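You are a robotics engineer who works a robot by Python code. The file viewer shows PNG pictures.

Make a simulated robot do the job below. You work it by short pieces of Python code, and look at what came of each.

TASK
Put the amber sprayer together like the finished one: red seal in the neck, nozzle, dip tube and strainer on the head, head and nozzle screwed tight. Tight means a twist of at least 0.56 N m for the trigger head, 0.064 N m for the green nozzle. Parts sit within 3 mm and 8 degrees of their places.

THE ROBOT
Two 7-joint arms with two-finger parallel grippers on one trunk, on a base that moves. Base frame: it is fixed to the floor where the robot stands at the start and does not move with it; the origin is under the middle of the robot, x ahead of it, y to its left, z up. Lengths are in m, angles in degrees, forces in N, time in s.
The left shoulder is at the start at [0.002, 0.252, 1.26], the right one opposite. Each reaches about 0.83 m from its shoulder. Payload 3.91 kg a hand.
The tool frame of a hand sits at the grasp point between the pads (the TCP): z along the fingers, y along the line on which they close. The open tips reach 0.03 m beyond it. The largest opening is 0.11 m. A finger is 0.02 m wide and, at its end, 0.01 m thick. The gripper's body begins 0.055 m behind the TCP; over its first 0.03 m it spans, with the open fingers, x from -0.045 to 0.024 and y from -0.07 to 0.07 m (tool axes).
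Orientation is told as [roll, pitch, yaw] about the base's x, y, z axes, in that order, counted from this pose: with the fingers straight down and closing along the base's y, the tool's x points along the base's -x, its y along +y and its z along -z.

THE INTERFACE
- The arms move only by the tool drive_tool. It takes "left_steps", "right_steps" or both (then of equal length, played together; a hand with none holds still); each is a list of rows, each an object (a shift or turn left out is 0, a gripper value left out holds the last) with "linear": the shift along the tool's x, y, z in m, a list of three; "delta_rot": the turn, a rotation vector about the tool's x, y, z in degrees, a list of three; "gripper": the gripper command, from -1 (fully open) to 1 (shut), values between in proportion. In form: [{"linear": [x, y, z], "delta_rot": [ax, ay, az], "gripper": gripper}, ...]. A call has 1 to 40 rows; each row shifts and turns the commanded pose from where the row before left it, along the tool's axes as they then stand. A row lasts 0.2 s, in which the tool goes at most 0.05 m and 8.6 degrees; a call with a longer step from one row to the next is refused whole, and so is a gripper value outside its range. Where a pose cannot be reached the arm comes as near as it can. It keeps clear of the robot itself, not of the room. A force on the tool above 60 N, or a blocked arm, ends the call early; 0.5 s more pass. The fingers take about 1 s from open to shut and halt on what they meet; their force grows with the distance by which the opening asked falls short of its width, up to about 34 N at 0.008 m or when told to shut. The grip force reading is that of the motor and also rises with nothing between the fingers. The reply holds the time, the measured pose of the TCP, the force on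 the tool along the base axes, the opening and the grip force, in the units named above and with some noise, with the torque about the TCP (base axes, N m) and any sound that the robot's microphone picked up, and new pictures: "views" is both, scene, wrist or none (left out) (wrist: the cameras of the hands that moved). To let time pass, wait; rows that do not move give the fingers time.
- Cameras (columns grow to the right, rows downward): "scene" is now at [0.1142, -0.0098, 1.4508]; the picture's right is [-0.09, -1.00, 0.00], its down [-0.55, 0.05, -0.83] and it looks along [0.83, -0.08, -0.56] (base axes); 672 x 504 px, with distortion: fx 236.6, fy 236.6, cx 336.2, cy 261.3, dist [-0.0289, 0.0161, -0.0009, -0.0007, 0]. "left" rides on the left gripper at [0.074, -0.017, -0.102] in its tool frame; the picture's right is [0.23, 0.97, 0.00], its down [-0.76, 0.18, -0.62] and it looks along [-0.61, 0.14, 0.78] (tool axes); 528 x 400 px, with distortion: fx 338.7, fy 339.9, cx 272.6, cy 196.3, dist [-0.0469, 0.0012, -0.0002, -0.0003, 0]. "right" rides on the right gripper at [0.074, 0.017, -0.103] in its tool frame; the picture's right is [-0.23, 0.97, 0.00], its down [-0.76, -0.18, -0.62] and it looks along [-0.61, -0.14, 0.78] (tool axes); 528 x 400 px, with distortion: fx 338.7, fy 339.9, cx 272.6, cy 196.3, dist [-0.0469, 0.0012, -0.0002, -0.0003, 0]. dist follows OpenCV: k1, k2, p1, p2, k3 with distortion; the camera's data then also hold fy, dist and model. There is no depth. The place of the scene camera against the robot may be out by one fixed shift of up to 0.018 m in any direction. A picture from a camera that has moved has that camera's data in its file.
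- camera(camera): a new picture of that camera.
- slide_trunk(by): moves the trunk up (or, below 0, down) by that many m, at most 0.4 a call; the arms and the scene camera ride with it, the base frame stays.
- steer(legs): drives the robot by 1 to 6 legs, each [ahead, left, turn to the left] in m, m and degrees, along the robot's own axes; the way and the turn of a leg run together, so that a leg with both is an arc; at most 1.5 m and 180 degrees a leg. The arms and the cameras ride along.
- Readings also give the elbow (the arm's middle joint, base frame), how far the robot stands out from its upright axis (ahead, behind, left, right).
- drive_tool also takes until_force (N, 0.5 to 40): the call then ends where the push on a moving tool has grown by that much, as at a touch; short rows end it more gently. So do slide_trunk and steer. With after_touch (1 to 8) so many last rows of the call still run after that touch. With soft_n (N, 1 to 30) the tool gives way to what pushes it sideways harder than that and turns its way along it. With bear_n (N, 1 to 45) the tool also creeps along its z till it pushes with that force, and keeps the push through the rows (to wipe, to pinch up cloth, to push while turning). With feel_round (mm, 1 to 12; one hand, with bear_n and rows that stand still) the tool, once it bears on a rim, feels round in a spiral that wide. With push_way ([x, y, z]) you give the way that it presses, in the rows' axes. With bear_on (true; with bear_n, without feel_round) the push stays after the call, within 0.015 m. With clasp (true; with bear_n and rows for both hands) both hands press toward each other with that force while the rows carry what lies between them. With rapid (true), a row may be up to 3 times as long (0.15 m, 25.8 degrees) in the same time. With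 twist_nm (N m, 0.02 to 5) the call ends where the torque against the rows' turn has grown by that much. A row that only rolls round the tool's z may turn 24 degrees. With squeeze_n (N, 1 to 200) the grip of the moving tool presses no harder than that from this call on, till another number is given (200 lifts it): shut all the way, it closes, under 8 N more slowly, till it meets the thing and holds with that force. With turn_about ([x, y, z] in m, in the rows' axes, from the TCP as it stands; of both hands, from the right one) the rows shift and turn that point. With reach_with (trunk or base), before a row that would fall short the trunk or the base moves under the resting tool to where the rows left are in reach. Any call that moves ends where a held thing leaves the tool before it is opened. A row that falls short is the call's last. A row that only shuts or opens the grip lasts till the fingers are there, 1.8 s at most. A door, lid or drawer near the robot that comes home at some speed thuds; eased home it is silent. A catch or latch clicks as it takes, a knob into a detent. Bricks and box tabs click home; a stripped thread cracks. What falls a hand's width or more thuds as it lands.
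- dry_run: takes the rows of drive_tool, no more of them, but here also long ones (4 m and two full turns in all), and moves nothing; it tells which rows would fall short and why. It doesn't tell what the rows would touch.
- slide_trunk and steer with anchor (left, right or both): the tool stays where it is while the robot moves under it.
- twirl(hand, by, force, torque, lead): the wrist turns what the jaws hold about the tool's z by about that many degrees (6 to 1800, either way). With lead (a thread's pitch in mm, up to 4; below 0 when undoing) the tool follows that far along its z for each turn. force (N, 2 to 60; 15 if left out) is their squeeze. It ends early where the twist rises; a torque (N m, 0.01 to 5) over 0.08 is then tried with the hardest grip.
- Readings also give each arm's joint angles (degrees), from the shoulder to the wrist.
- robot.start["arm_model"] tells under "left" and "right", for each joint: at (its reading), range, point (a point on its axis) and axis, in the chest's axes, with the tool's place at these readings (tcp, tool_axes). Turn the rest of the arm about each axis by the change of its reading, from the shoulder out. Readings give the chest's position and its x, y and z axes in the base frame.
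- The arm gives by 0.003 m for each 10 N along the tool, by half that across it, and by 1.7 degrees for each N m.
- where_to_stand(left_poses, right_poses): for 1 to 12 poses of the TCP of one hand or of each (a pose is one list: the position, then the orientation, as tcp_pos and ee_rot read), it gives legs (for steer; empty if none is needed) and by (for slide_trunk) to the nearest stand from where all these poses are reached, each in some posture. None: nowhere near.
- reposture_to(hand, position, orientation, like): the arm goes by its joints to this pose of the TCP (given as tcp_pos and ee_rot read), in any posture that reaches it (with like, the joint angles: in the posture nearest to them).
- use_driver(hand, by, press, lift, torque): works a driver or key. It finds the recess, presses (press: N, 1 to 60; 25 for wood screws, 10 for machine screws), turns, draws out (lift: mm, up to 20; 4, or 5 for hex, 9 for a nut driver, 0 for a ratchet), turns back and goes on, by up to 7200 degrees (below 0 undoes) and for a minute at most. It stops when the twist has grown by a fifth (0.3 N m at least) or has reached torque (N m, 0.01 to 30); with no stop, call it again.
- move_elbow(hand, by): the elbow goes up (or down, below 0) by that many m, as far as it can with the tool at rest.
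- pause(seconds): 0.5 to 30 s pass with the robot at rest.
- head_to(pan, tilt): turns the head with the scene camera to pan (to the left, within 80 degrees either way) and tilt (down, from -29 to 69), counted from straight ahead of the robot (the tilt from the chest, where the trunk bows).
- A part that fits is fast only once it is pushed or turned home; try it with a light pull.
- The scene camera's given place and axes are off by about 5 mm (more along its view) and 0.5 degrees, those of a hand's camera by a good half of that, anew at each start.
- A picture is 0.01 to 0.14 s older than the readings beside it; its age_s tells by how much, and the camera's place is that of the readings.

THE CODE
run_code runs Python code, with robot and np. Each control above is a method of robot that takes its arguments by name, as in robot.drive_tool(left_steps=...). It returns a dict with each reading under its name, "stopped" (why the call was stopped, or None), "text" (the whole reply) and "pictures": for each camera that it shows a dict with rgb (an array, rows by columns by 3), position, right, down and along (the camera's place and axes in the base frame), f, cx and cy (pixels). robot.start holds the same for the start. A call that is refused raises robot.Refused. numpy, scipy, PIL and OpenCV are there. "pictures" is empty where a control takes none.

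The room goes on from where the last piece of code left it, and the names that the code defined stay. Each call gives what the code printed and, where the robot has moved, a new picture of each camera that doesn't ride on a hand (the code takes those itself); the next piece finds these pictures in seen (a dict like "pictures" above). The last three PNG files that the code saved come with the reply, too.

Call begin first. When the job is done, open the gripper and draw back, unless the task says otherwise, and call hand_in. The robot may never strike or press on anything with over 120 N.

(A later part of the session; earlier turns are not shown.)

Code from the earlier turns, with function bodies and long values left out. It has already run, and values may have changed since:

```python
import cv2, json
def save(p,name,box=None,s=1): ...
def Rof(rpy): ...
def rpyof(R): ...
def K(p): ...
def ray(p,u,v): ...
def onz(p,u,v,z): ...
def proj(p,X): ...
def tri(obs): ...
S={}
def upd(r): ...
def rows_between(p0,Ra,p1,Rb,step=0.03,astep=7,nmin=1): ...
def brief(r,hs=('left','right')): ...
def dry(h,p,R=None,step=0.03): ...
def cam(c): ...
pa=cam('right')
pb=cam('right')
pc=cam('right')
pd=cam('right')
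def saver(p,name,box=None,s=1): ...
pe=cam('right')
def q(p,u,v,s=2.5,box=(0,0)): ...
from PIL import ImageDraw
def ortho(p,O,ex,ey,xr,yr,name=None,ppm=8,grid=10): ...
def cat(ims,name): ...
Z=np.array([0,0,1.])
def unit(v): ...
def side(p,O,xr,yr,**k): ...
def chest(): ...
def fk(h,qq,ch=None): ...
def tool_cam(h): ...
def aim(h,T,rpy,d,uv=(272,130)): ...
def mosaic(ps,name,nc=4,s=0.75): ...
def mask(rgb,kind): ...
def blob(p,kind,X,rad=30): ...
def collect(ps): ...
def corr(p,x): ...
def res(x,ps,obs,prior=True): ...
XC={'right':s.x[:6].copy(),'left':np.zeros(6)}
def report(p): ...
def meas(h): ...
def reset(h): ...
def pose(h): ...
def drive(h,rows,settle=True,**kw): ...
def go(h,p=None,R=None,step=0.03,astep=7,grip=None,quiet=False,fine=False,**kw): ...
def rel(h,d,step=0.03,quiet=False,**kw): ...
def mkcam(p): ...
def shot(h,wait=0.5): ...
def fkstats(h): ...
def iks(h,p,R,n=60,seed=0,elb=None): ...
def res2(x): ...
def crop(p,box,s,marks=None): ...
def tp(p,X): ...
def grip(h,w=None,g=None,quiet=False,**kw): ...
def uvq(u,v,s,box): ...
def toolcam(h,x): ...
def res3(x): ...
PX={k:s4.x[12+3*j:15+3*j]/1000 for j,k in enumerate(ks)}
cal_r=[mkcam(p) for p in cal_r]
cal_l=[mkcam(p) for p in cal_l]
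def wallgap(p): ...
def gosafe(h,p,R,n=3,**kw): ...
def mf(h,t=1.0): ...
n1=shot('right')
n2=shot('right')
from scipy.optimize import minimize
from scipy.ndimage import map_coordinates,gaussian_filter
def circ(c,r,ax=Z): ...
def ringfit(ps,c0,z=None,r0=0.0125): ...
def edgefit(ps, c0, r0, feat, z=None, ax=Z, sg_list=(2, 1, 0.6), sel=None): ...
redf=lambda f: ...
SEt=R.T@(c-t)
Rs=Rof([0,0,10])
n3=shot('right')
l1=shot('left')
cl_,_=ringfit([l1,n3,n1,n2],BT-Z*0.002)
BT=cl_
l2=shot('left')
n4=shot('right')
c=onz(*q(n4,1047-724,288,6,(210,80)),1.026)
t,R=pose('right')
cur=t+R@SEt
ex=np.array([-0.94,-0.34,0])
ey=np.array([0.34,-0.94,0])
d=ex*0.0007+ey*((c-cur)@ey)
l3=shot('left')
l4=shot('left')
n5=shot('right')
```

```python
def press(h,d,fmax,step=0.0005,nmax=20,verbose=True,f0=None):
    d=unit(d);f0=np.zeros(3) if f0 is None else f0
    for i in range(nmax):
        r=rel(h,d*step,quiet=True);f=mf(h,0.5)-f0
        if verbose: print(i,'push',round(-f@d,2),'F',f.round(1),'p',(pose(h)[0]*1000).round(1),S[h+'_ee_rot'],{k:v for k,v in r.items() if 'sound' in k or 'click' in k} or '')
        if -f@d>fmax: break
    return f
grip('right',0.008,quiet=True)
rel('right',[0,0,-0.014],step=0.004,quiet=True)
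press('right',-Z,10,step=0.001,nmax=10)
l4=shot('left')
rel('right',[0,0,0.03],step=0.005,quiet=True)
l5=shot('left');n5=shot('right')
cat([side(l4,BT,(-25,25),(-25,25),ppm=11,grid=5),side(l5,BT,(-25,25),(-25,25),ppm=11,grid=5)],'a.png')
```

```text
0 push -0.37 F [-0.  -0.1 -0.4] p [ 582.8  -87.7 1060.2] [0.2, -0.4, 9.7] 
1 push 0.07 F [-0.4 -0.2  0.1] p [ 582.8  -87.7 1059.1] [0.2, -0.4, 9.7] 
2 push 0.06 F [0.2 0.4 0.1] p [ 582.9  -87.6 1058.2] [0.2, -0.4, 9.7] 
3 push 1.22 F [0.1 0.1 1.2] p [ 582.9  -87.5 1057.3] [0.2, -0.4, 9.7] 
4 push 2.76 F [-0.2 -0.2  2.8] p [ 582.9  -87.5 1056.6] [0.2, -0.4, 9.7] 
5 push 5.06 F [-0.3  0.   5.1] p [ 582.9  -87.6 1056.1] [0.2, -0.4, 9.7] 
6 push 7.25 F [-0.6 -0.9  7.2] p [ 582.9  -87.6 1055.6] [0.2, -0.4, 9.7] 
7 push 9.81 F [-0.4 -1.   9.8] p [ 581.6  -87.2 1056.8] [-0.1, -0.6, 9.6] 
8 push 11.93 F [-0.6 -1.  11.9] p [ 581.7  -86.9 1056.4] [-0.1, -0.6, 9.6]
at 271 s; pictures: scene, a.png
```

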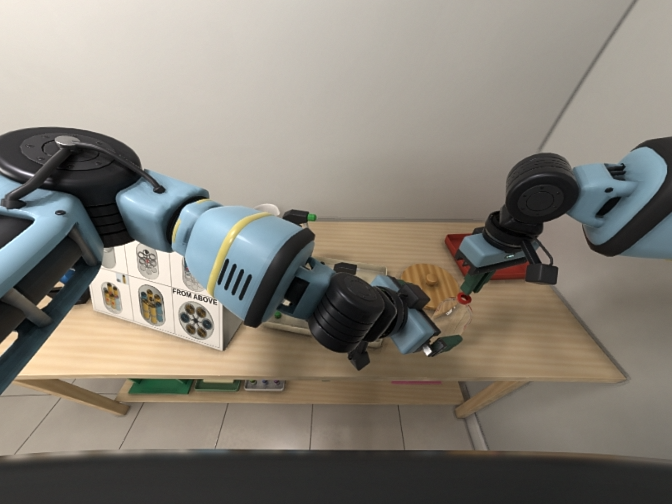

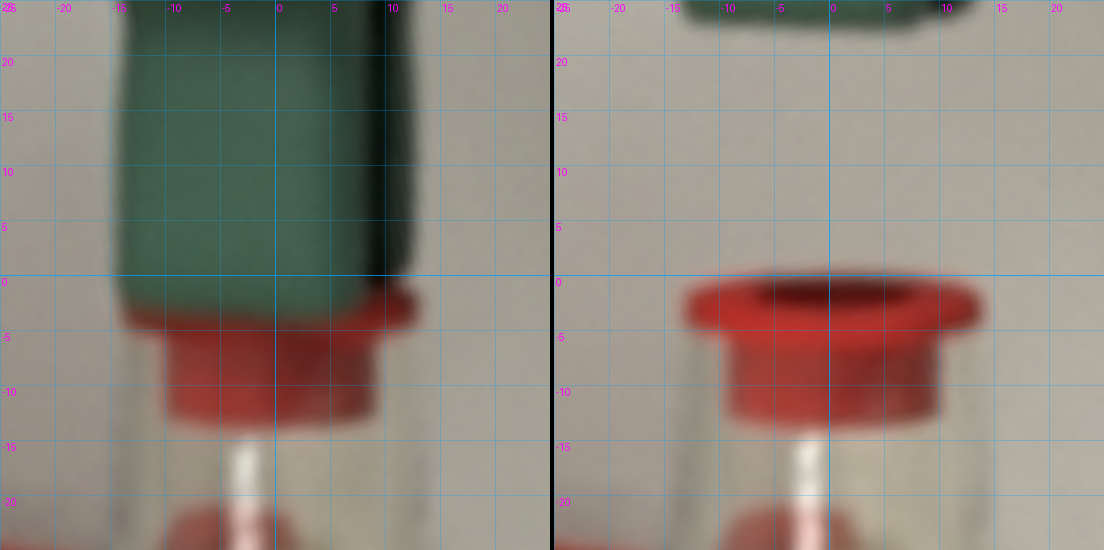

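```python
go('right',[0.6,-0.06,1.15],[0,0,10],quiet=True,grip=0)
go('left',[0.56,0.2,1.08],[0,-10,-30],quiet=True,grip=0.3)
go('left',[0.655,0.30,0.96],[0,0,-6],quiet=True);z1=shot('left');print(S['left_elbow'],S['left_joint angles'])
go('left',[0.675,0.295,0.94],[0,0,60],quiet=True);z2=shot('left');print(S['left_elbow'],S['left_joint angles'])
cat([crop(z1,(0,0,528,400),1.5,proj(z1,PX['green'])),crop(z2,(0,0,528,400),1.5,proj(z2,PX['green']))],'a.png')
X=np.array([1.,0,0]);Y=np.array([0,1.,0])
O=np.r_[PX['green'][:2],0.875]
cat([ortho(z1,O,X,Y,(-25,25),(-25,25),ppm=14,grid=5),ortho(z2,O,X,Y,(-25,25),(-25,25),ppm=14,grid=5)],'b.png')
```

```text
[0.5675, 0.5516, 1.3103] [108.8, 27.5, -126.4, 103.8, -85.8, 57.7, -108.4]
[0.571, 0.5408, 1.2875] [104.7, 26.0, -124.2, 97.4, -86.0, 59.0, -45.7]
at 281 s; pictures: scene, a.png, b.png
```

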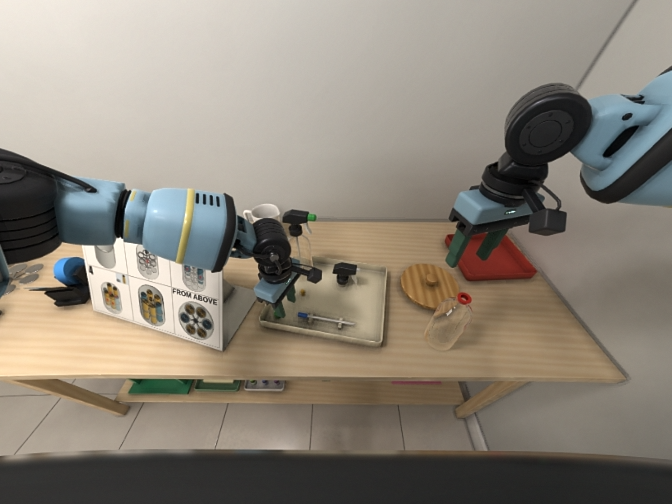

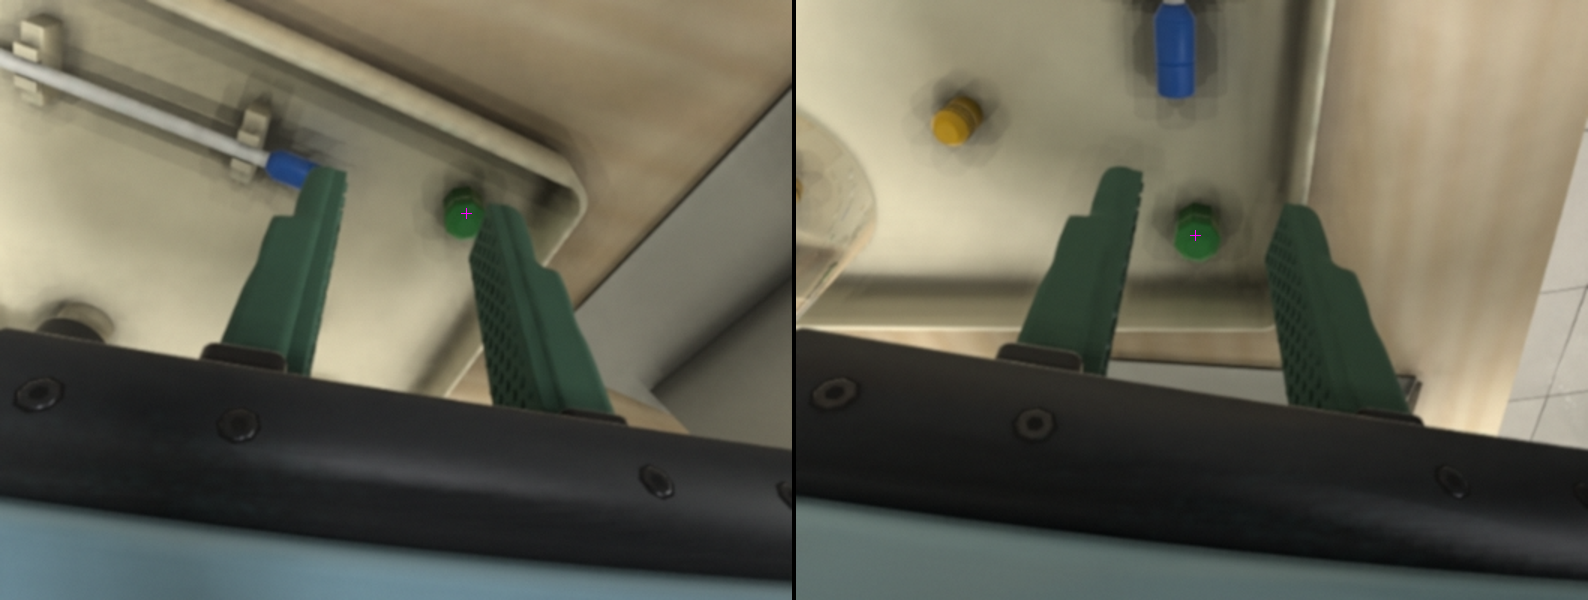

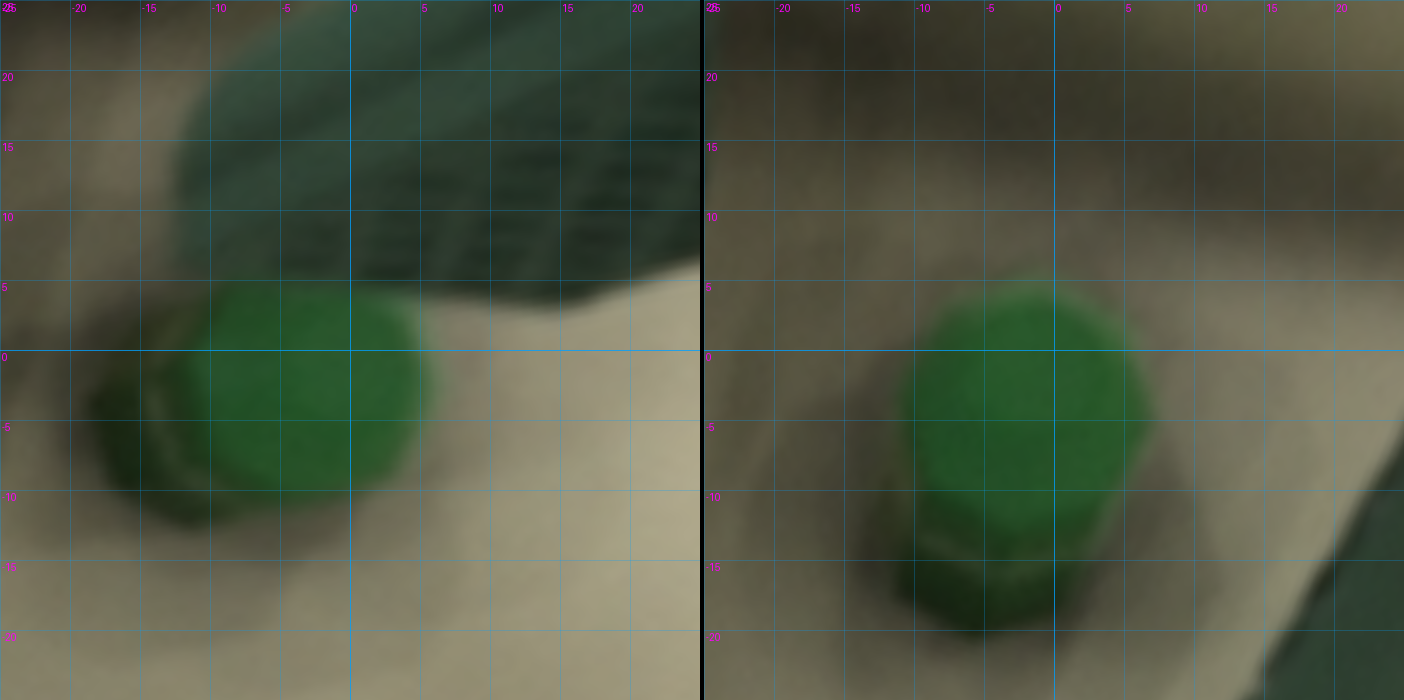

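```python
def hullfit(ps,model,x0,feat,steps,sgs=(1.5,0.7),verbose=True):
    # model(x)-> 3D points of a convex body; maximise feat contrast across its outline
    x=np.array(x0,float)
    for sg in sgs:
        gs=[gaussian_filter(feat(p['rgb'].astype(float)),sg) for p in ps]
        def f(x):
            P=model(x);t=0
            for p,g in zip(ps,gs):
                uv=proj(p,P).astype('f4');hl=cv2.convexHull(uv)[:,0].astype(float);c=hl.mean(0)
                a=hl;b=np.roll(hl,-1,0);L=np.linalg.norm(b-a,axis=1)+1e-9
                n=np.c_[(b-a)[:,1],-(b-a)[:,0]]/L[:,None];n*=np.sign(((a-c)*n).sum(1))[:,None]
                s=(np.arange(6)+.5)/6;pt=a[:,None]+(b-a)[:,None]*s[None,:,None]
                o=(pt+n[:,None]*0.7).reshape(-1,2);i=(pt-n[:,None]*0.7).reshape(-1,2);w=np.repeat(L,6)
                t+=((map_coordinates(g,o[:,::-1].T,order=1)-map_coordinates(g,i[:,::-1].T,order=1))*w).sum()/w.sum()
            return t
        r_=minimize(f,x,method='Nelder-Mead',options=dict(initial_simplex=np.vstack([x,x+np.diag(steps)]),xatol=0.02,fatol=0.001,maxfev=1500));x=r_.x
    if verbose: print(x.round(2),round(r_.fun,2))
    return x
def drawhull(p,P,box,s):
    im=crop(p,box,s);hl=cv2.convexHull(proj(p,P).astype('f4'))[:,0];d=ImageDraw.Draw(im)
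    pts=[((u-box[0]+.5)*s-.5,(v-box[1]+.5)*s-.5) for u,v in hl];d.line(pts+pts[:1],fill=(255,0,255));return im
def around(p,X,hw):
    u,v=proj(p,X)[0];return (int(u-hw),int(v-hw),int(u+hw),int(v+hw))
greenf=lambda f:100*(f[...,1]-f[...,0])/(f.sum(2)+30)*3
def nozm(x):
    cx,cy,ang,R,z1,z2,z0=x;a=np.radians(ang+45*np.arange(8));o=[]
    for r,z in((R,z0),(R,z1),(R*0.6,z2)): o.append(np.c_[cx+r*np.cos(a),cy+r*np.sin(a),np.full(8,z)])
    return np.vstack(o)/1000
pn=[cal_r[0],cal_r[6],cal_r[9],cal_r[2],z2,cal_l[9],cal_l[6]]
for a0 in(0,15,30): xn=hullfit(pn,nozm,[688,327,a0,9.5,872,876,854.5],greenf,[1,1,6,.5,1,1,1])
cat([drawhull(p,nozm(xn),around(p,PX['green'],30),4) for p in pn],'a.png')
```

```text
[687.63 326.85  -6.23   8.68 871.91 875.66 856.72] -142.16
[687.62 326.86  39.3    8.66 871.98 870.07 856.7 ] -142.05
[687.61 326.84  39.31   8.66 872.01 875.57 856.71] -142.15
at 281 s; pictures: a.png
```

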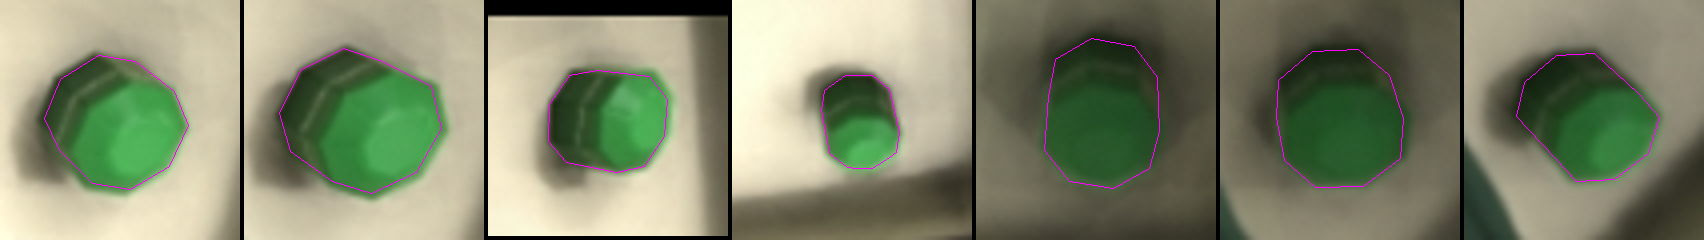

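```python
NZ=np.array([xn[0],xn[1],0])/1000
r=upd(robot.move_elbow(hand='left',by=0.06));reset('left');print(r['stopped'],S['left_elbow'],S['left_joint angles'])
go('left',NZ+Z*0.935,[0,0,61.5],step=0.01,fine=True);print(S['left_elbow'])
p,R=aim('right',[0.70,0.39,1.1],[0,-65,85],0.5);print(p)
go('right',[0.62,0.02,1.12],[0,-65,75]);print(S['right_elbow'])
p=shot('right');save(p,'a.png',None,2)
```

```text
None [0.5732, 0.4911, 1.3464] [115.9, 16.1, -142.2, 97.5, -71.0, 43.7, -49.6]
t=284.8 stopped=None
 left p=[0.6888, 0.3265, 0.9357] rpy=[-0.3, -0.2, 61.8] F=[0.0, 0.1, -0.8] M=[0.01, 0.03, -0.02] w=0.0386 gf=0.0
 {"left joints allow a turn about the tool's z of": [120.0, -220.0], 'stops so far': 1}
[0.5686, 0.5424, 1.314]
[0.6333 0.0216 1.1073]
t=287.8 stopped=None
 right p=[0.622, 0.0212, 1.1202] rpy=[-0.2, -64.7, 75.1] F=[0.5, -0.2, -0.4] M=[0.02, 0.03, -0.03] w=0.0553 gf=0.0
 {"right joints allow a turn about the tool's z of": [250.0, -130.0], 'stops so far': 1}
[0.3469, -0.3483, 1.2038]
at 288 s; pictures: scene, a.png
```

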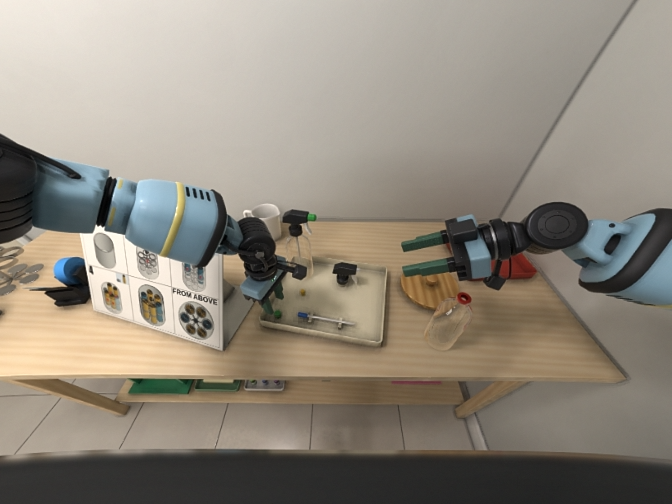

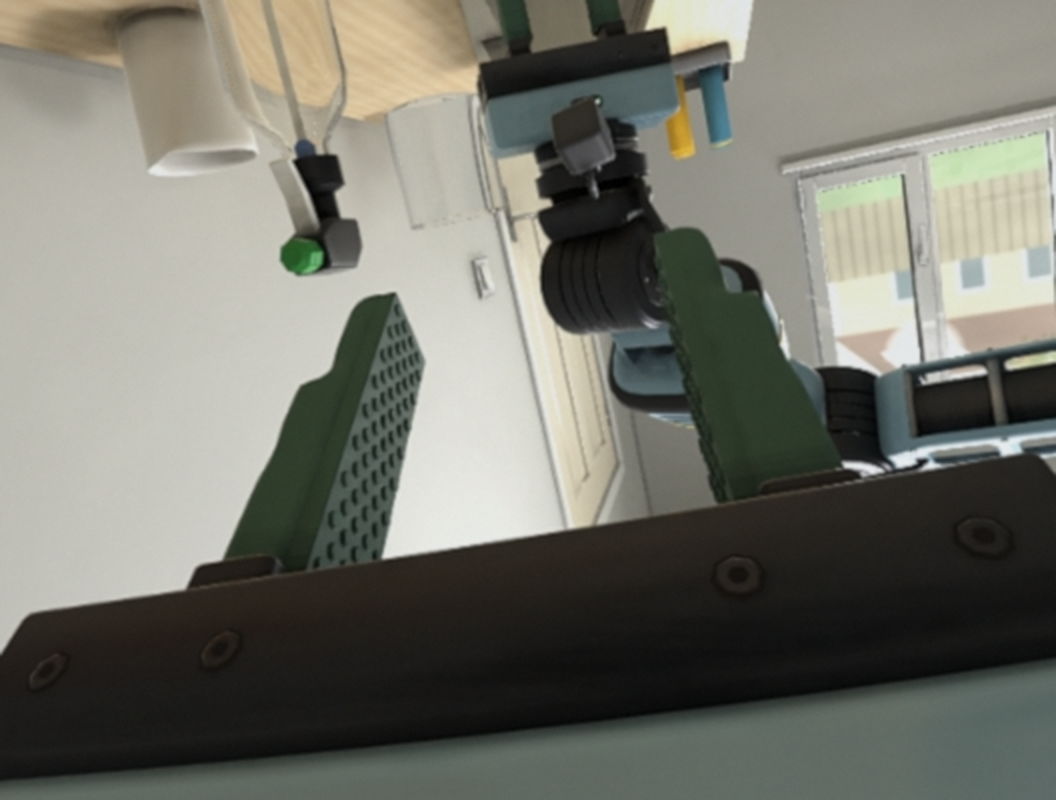

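```python
crop(p,(200,0,400,230),4,proj(p,[[0.7383,0.4014,1.1172],[0.6715,0.43,0.985]])).save('b.png')
grip('left',0.028,quiet=True)
go('left',NZ+Z*0.912,[0,0,61.5],step=0.005,fine=True,quiet=True);z3=shot('left')
x_=hullfit([z3],lambda x:nozm(np.r_[x,xn[2:]]),xn[:2],greenf,[.7,.7])
r=go('left',np.r_[(x_+xn[:2])/2000,0.8905],[0,0,61.5],step=0.002,until_force=4);print(S['left_elbow'])
z4=shot('left')
cat([drawhull(z3,nozm(xn),(210,80,330,200),6),drawhull(z4,nozm(xn),(210,80,330,200),6)],'a.png')
```

```text
[687.57 326.06] -13.11
t=294.5 stopped=None
 left p=[0.6885, 0.3278, 0.89] rpy=[-0.3, 0.1, 61.4] F=[0.7, -0.3, 0.2] M=[0.0, -0.02, -0.01] w=0.0279 gf=0.0
 {"left joints allow a turn about the tool's z of": [120.0, -220.0], 'stops so far': 1}
[0.5697, 0.5526, 1.253]
at 295 s; pictures: scene, b.png, a.png
```

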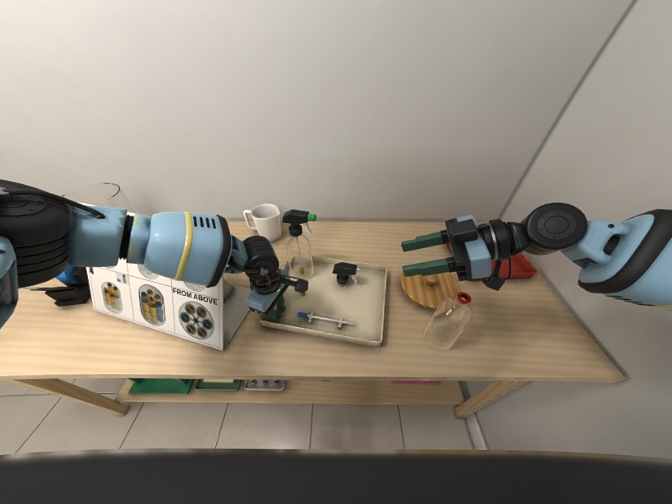

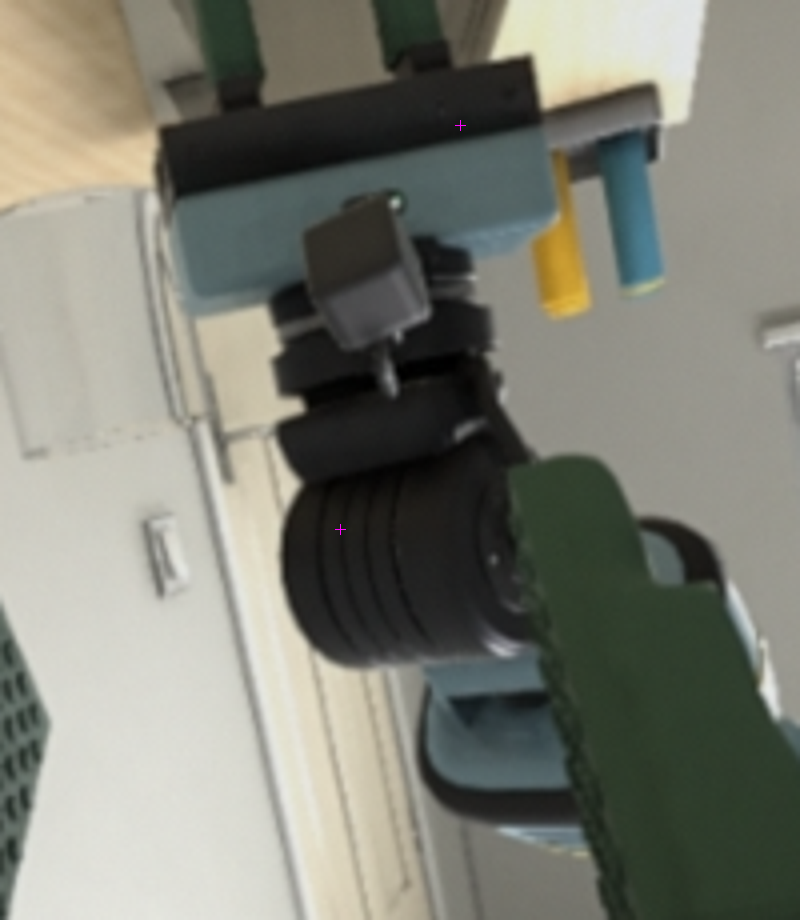

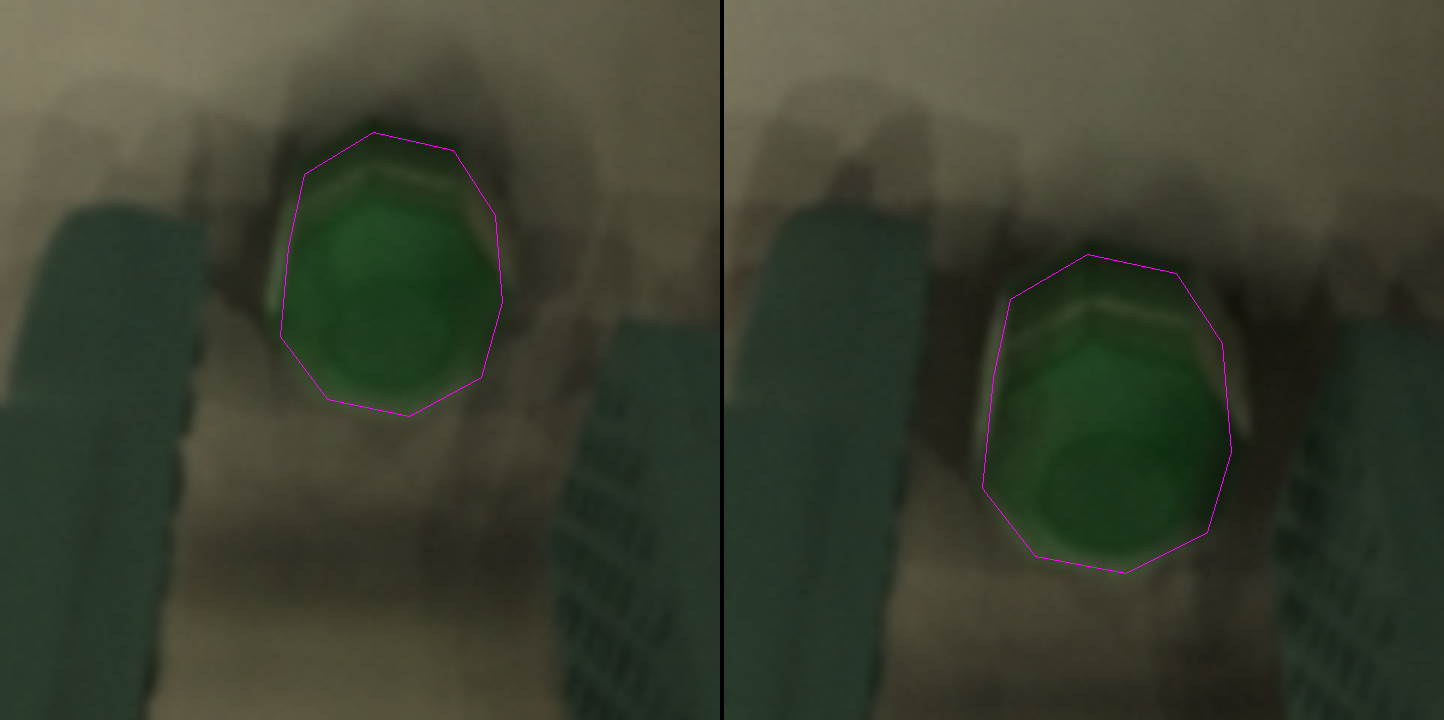

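```python
grip('left',g=1,squeeze_n=15)
t,R=pose('left');NZt=R.T@(np.r_[NZ[:2],0.8545]-t);print('nozzle mouth in tool',NZt)
rel('left',[0,0,0.03],step=0.005,quiet=True)
z5=shot('left')
go('left',[0.64,0.28,1.0],[0,0,61.5],step=0.015,quiet=True)
go('left',[0.56,0.30,1.12],[0,0,20],quiet=True)
z6=shot('left')
cat([crop(z5,(210,80,330,200),6),crop(z6,(210,80,330,200),6)],'a.png')
go('right',[0.68,0.06,1.08],[0,-20,60],quiet=True)
go('right',[0.755,0.06,1.0],[0,0,69],quiet=True);h1=shot('right');print(S['right_elbow'],S['right_joint angles'])
save(h1,'b.png',None,2)
```

```text
t=296.0 stopped=None
 left p=[0.6884, 0.328, 0.89] rpy=[-0.2, 0.1, 61.5] F=[-0.4, -0.1, -0.7] M=[-0.03, -0.02, 0.0] w=0.0169 gf=13.6
 {'left_mean force': [-0.19, -0.04, 0.11], 'right_mean force': [0.01, 0.09, -0.5], "left joints allow a turn about the tool's z of": [120.0, -220.0], 'stops so far': 1}
nozzle mouth in tool [-0.0002  0.0003  0.0359]
[0.5206, -0.1333, 1.2508] [95.6, 13.2, -102.9, 65.0, 95.1, -77.5, -24.0]
at 307 s; pictures: scene, a.png, b.png
```

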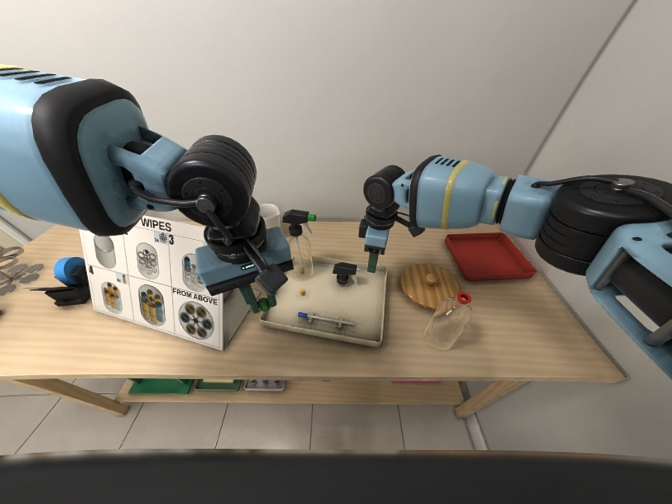

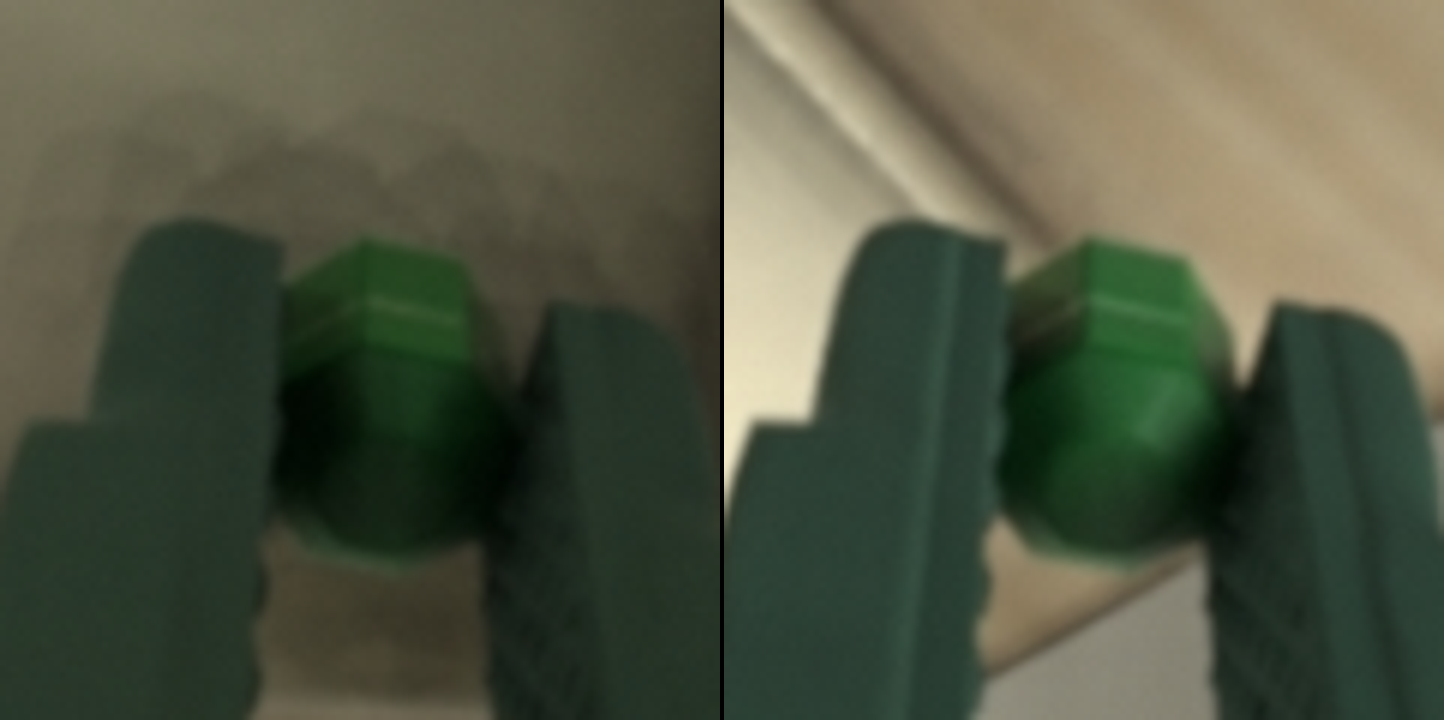

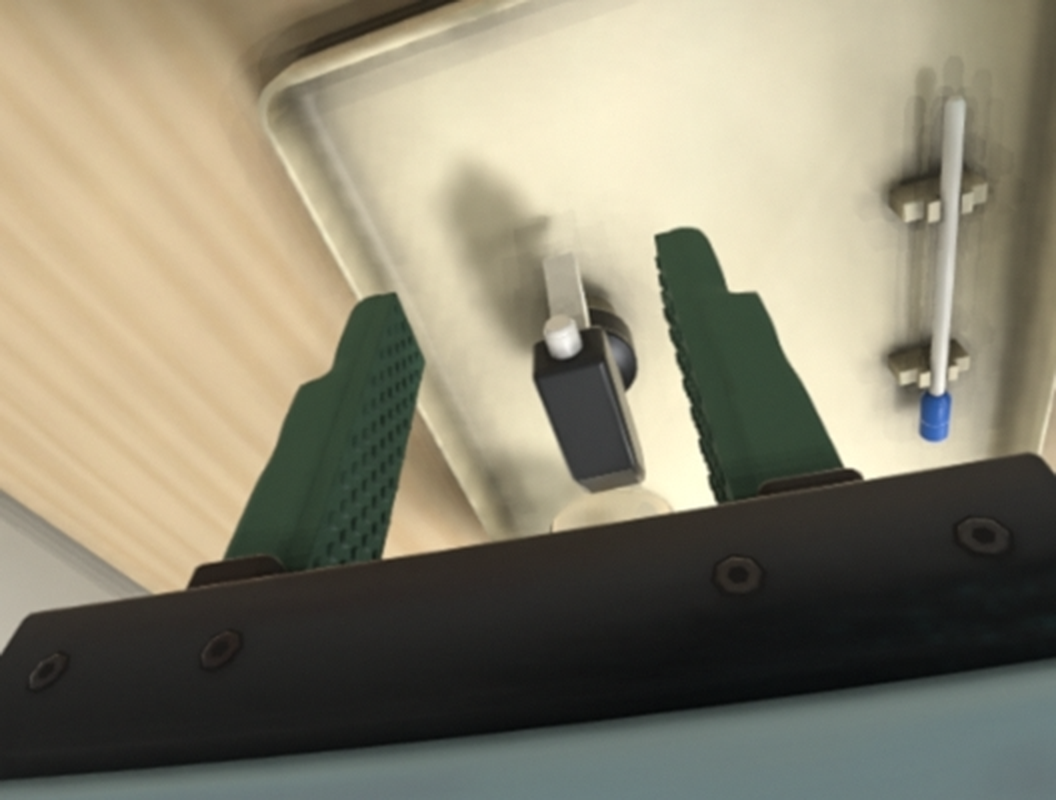

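```python
pcc,pdc,pec,pac,pbc=[corr(x,XC['right']) for x in(pc,pd,pe,pa,pb)]
print('finished nozzle tip',tri([q(pdc,641,517),q(p,298,256,2)]))
go('right',[0.74,0.125,0.99],[0,-10,-21],quiet=True);h2=shot('right')
go('right',[0.765,0.09,1.0],[0,0,69],quiet=True);h3=shot('right')
darkf=lambda f:-np.minimum(f.mean(2),150)
def headbody(x):
    cx,cy,zt,ang,hw=x[:5];prof=np.array([(-30.5,-32),(-27.5,-13),(-8,0),(38,0),(39,-2),(39,-20),(11,-32)],float)
    if len(x)>5: prof=prof+np.array([(x[5],0),(x[5],0),(x[5],0),(x[6],0),(x[6],0),(x[6],0),(0,0)])
    a=np.radians(ang);u=np.array([np.cos(a),np.sin(a),0]);v=np.array([-np.sin(a),np.cos(a),0])
    return np.vstack([np.array([cx,cy,zt])+np.outer(prof[:,0],u)+np.outer(prof[:,1],Z)+s_*hw*v for s_ in(-1,1)])/1000
ph=[h1,h2,h3,cal_r[5],cal_r[11],cal_r[2],pcc,pec]
xh=hullfit(ph,headbody,[785,135,939,-111,11],darkf,[1,1,1,2,1],sgs=(3,1.5,0.7))
mosaic([np.array(drawhull(p_,headbody(xh),around(p_,xh[:3]/1000-Z*0.025,88),3).resize((528,400))) for p_ in ph],'a.png',4,0.9)
```

```text
finished nozzle tip (array([0.8205, 0.2042, 1.0743]), [0.0005, 0.0005])
[ 783.92  137.6   938.08 -107.59    9.75] -200.74
at 315 s; pictures: scene, a.png
```

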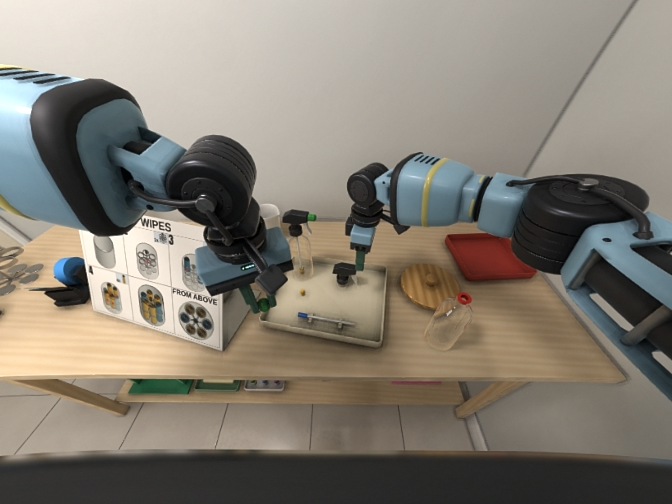

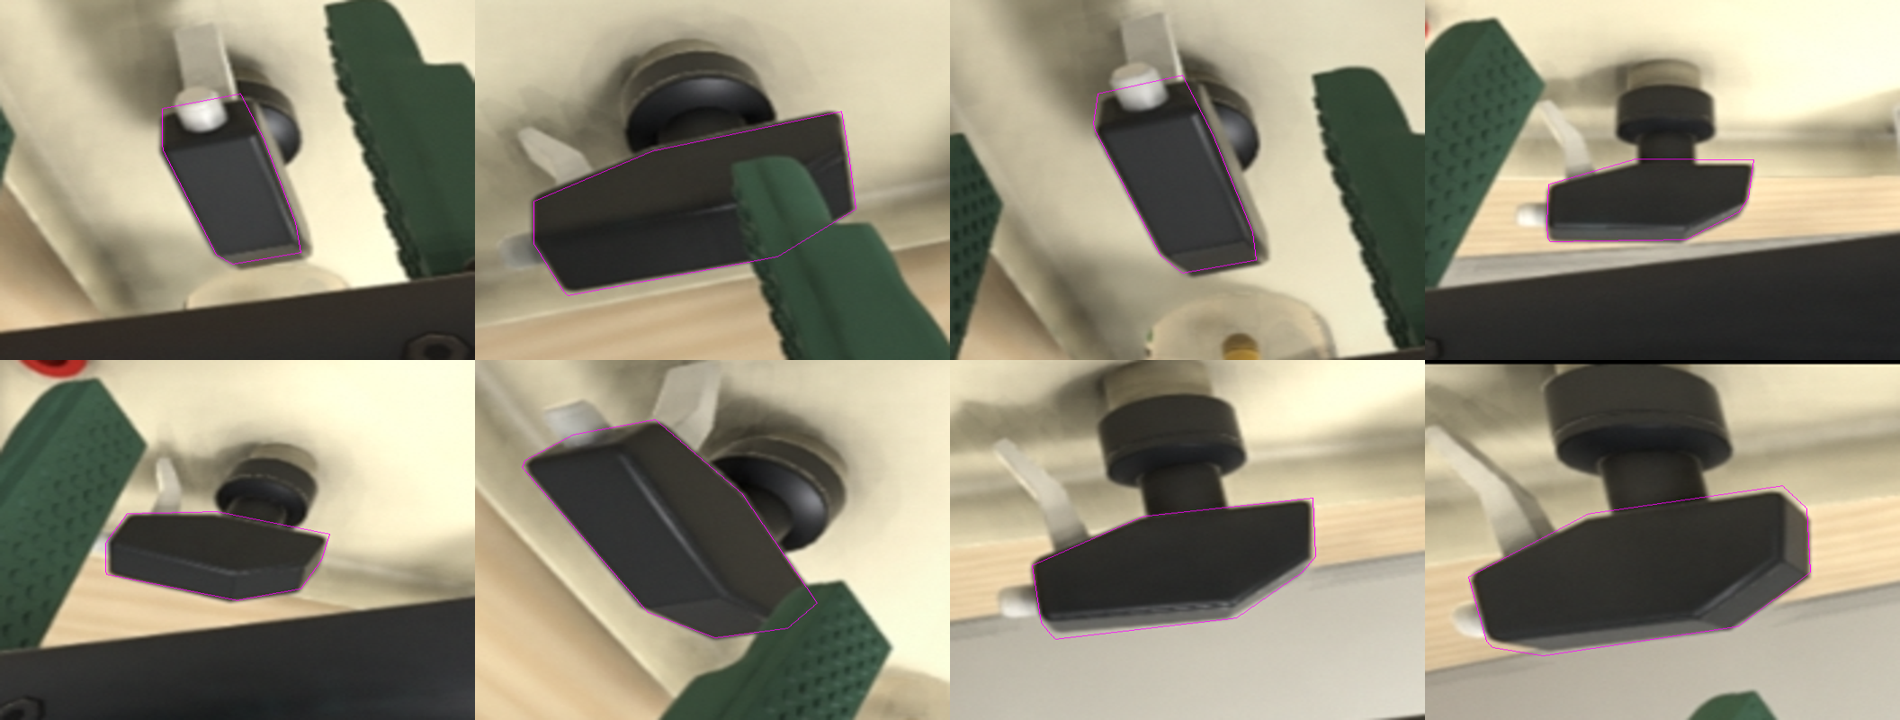

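```python
O=np.r_[xh[:2]/1000,0.85]
cat([side(p_,O,(-30,30),(0,95),ppm=7,grid=5) for p_ in(h2,cal_r[5],cal_r[11],cal_r[10])],'a.png')
a=np.radians(xh[3]);u_=np.array([np.cos(a),np.sin(a),0]);v_=np.cross(Z,u_)
cat([ortho(p_,np.r_[xh[:2]/1000,0.938],u_,v_,(-40,60),(-30,30),ppm=6,grid=5) for p_ in(h1,h3,h2)],'b.png')
```

```text
at 315 s; pictures: a.png, b.png
```

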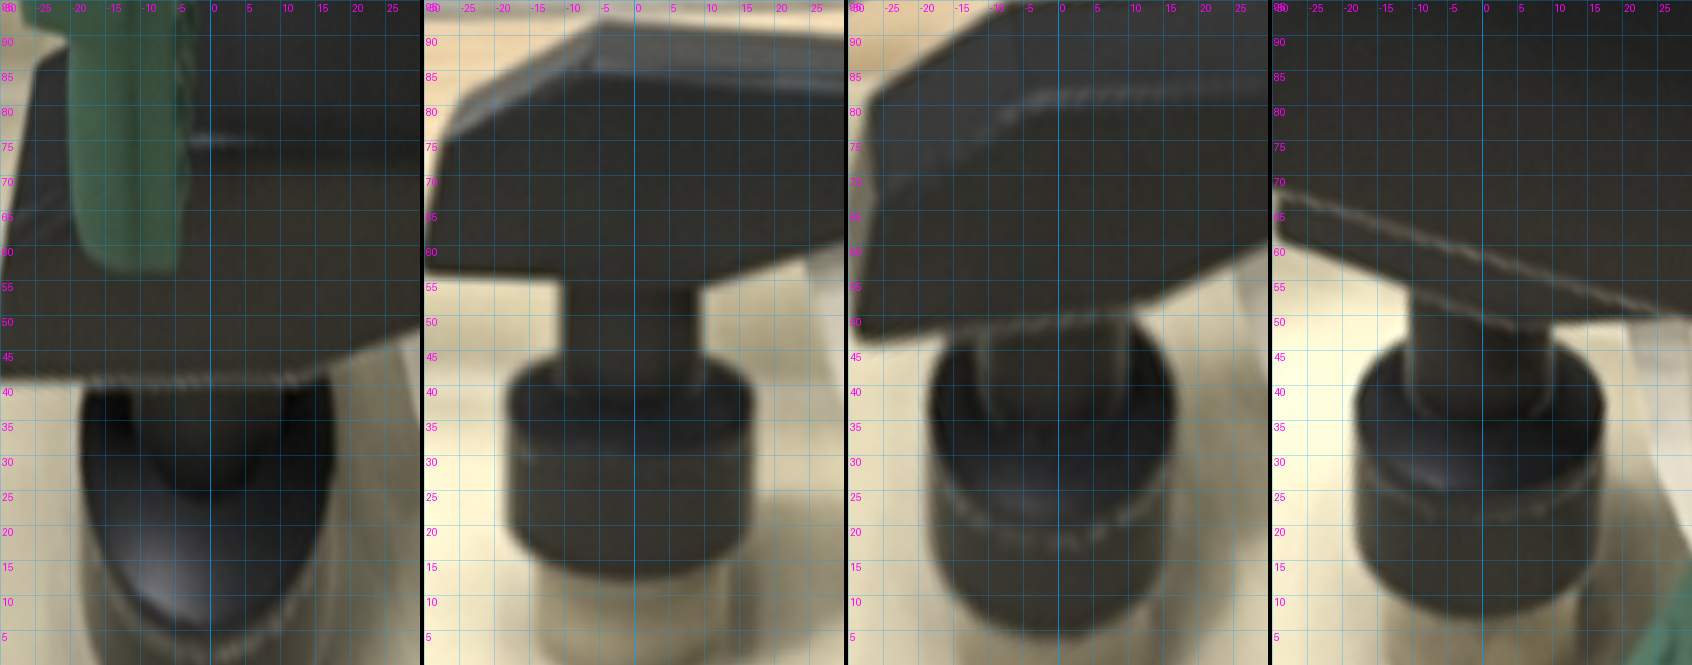

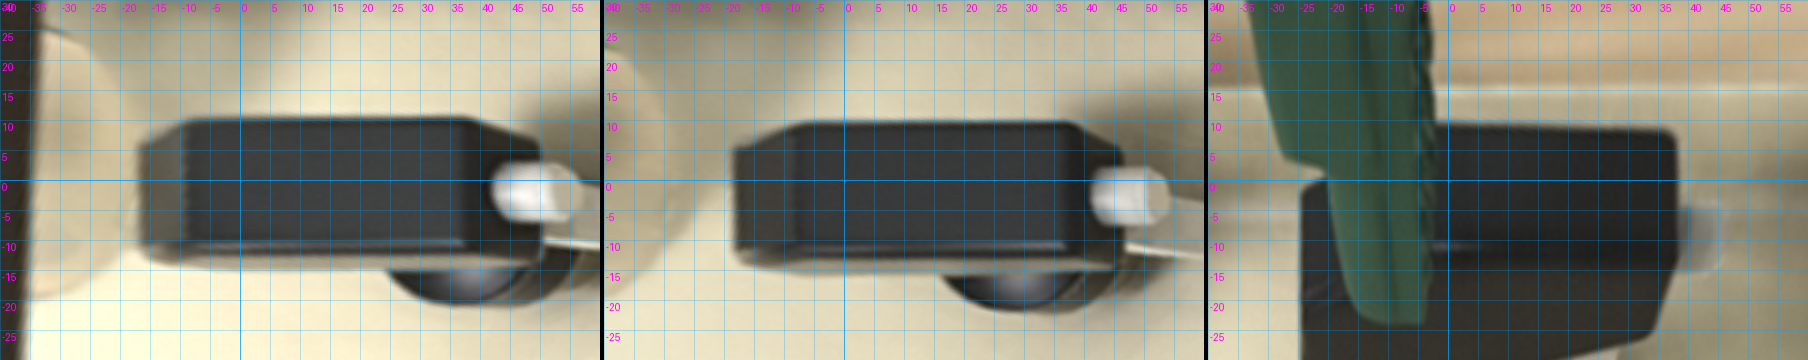

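```python
HA=np.array([0.78343,0.13838,0]);Rh=Rof([0,0,72.2])
grip('right',0.034,quiet=True)
go('right',HA+Z*0.985,Rh,step=0.01,fine=True,quiet=True);print(S['right_elbow'])
h4=shot('right')
r=go('right',HA+Z*0.9385,Rh,step=0.003,until_force=4)
h5=shot('right');xh2=xh.copy();xh2[4]=10.5
cat([drawhull(h4,headbody(xh2),(170,20,370,260),3.5),drawhull(h5,headbody(xh2),(170,20,370,260),3.5)],'a.png')
```

```text
[0.5321, -0.0311, 1.2291]
t=322.9 stopped=None
 right p=[0.7836, 0.1379, 0.9389] rpy=[-0.2, 0.0, 72.0] F=[0.7, -0.6, -0.1] M=[0.01, 0.03, -0.01] w=0.0346 gf=0.0
 {"right joints allow a turn about the tool's z of": [210.0, -130.0], 'stops so far': 1}
at 323 s; pictures: scene, a.png
```

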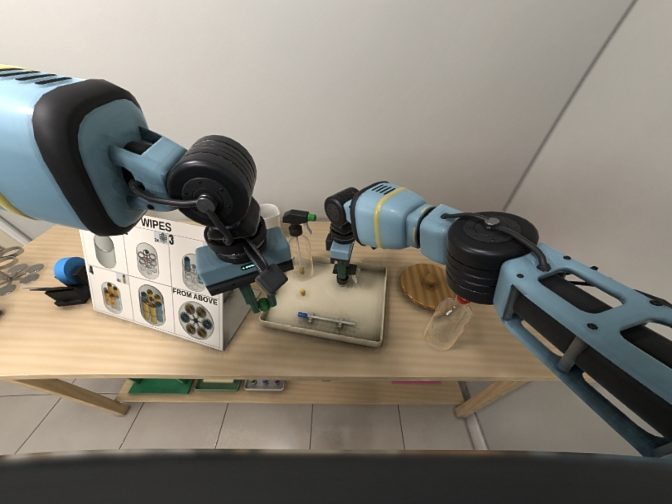

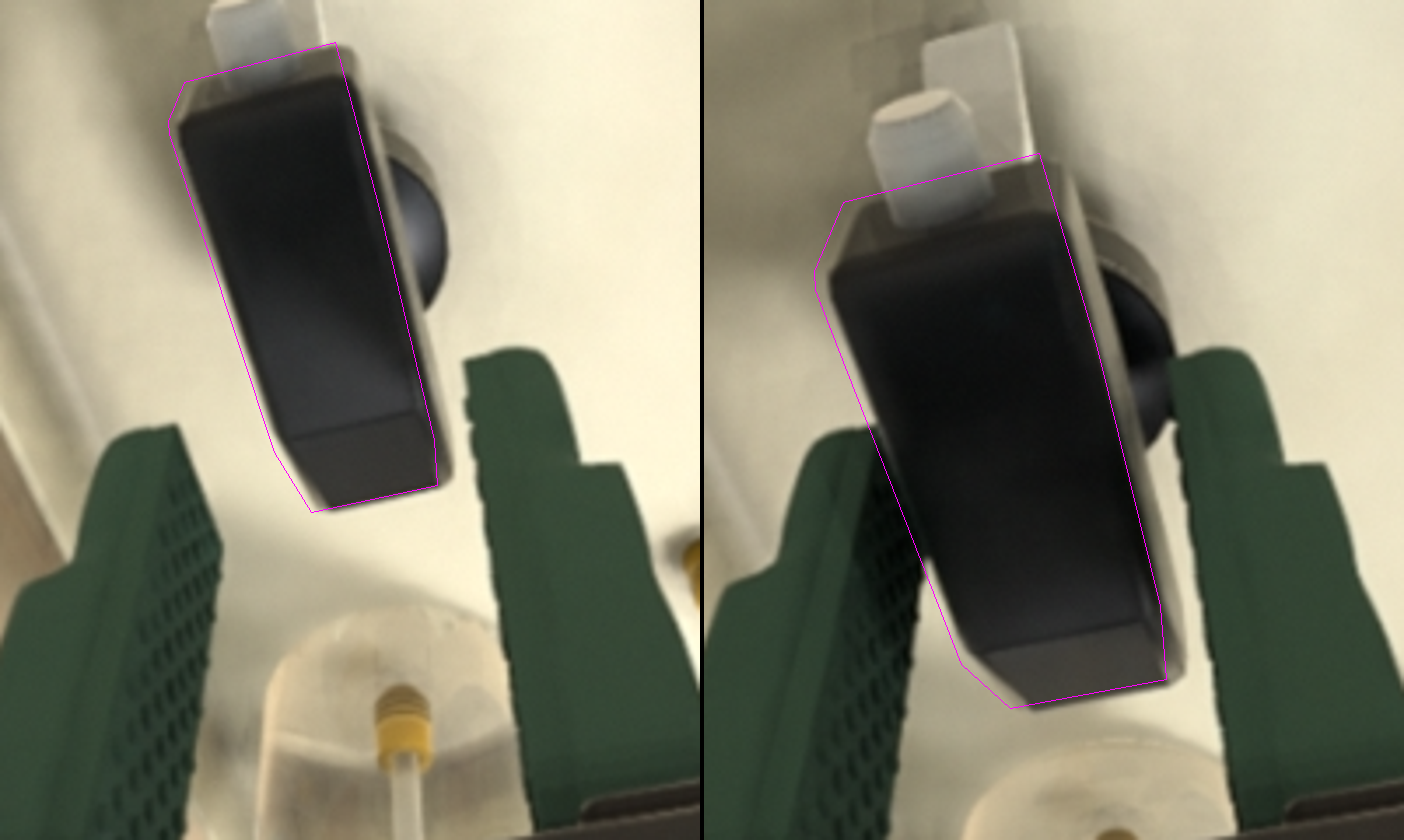

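```python
t,R=pose('right');rel('right',R[:,1]*0.0012,quiet=True)
grip('right',g=1,squeeze_n=8)
grip('right',g=1,squeeze_n=200)
t,R=pose('right');print('axis in tool',R.T@(HA+Z*0.938-t))
r=rel('right',[0,0,0.025],step=0.002,until_force=8);print(mf('right'))
h6=shot('right');save(h6,'a.png',(170,0,370,260),3.5)
```

```text
t=325.0 stopped=None
 right p=[0.7819, 0.1376, 0.939] rpy=[-0.3, 0.0, 72.0] F=[0.2, -0.1, 2.9] M=[0.03, 0.03, -0.03] w=0.0238 gf=5.5
 {'left_mean force': [-0.09, 0.08, -0.06], 'right_mean force': [0.16, 0.15, 0.54], "right joints allow a turn about the tool's z of": [210.0, -130.0], 'stops so far': 1}
t=325.7 stopped=None
 right p=[0.7819, 0.1376, 0.939] rpy=[-0.3, 0.0, 72.0] F=[-0.5, 0.9, 0.0] M=[0.0, 0.01, 0.02] w=0.0231 gf=31.9
 {'left_mean force': [0.15, 0.05, -0.3], 'right_mean force': [0.51, -0.08, 1.63], "right joints allow a turn about the tool's z of": [210.0, -130.0], 'stops so far': 1}
axis in tool [-0.0004 -0.0008  0.0009]
t=328.7 stopped=None
 right p=[0.7823, 0.1382, 0.9632] rpy=[-0.3, 0.0, 72.0] F=[-0.4, -0.7, -0.1] M=[-0.01, 0.01, 0.02] w=0.0231 gf=31.5
 {"right joints allow a turn about the tool's z of": [200.0, -140.0], 'stops so far': 1}
[ 0.19  0.12 -0.47]
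at 330 s; pictures: scene, a.png
```

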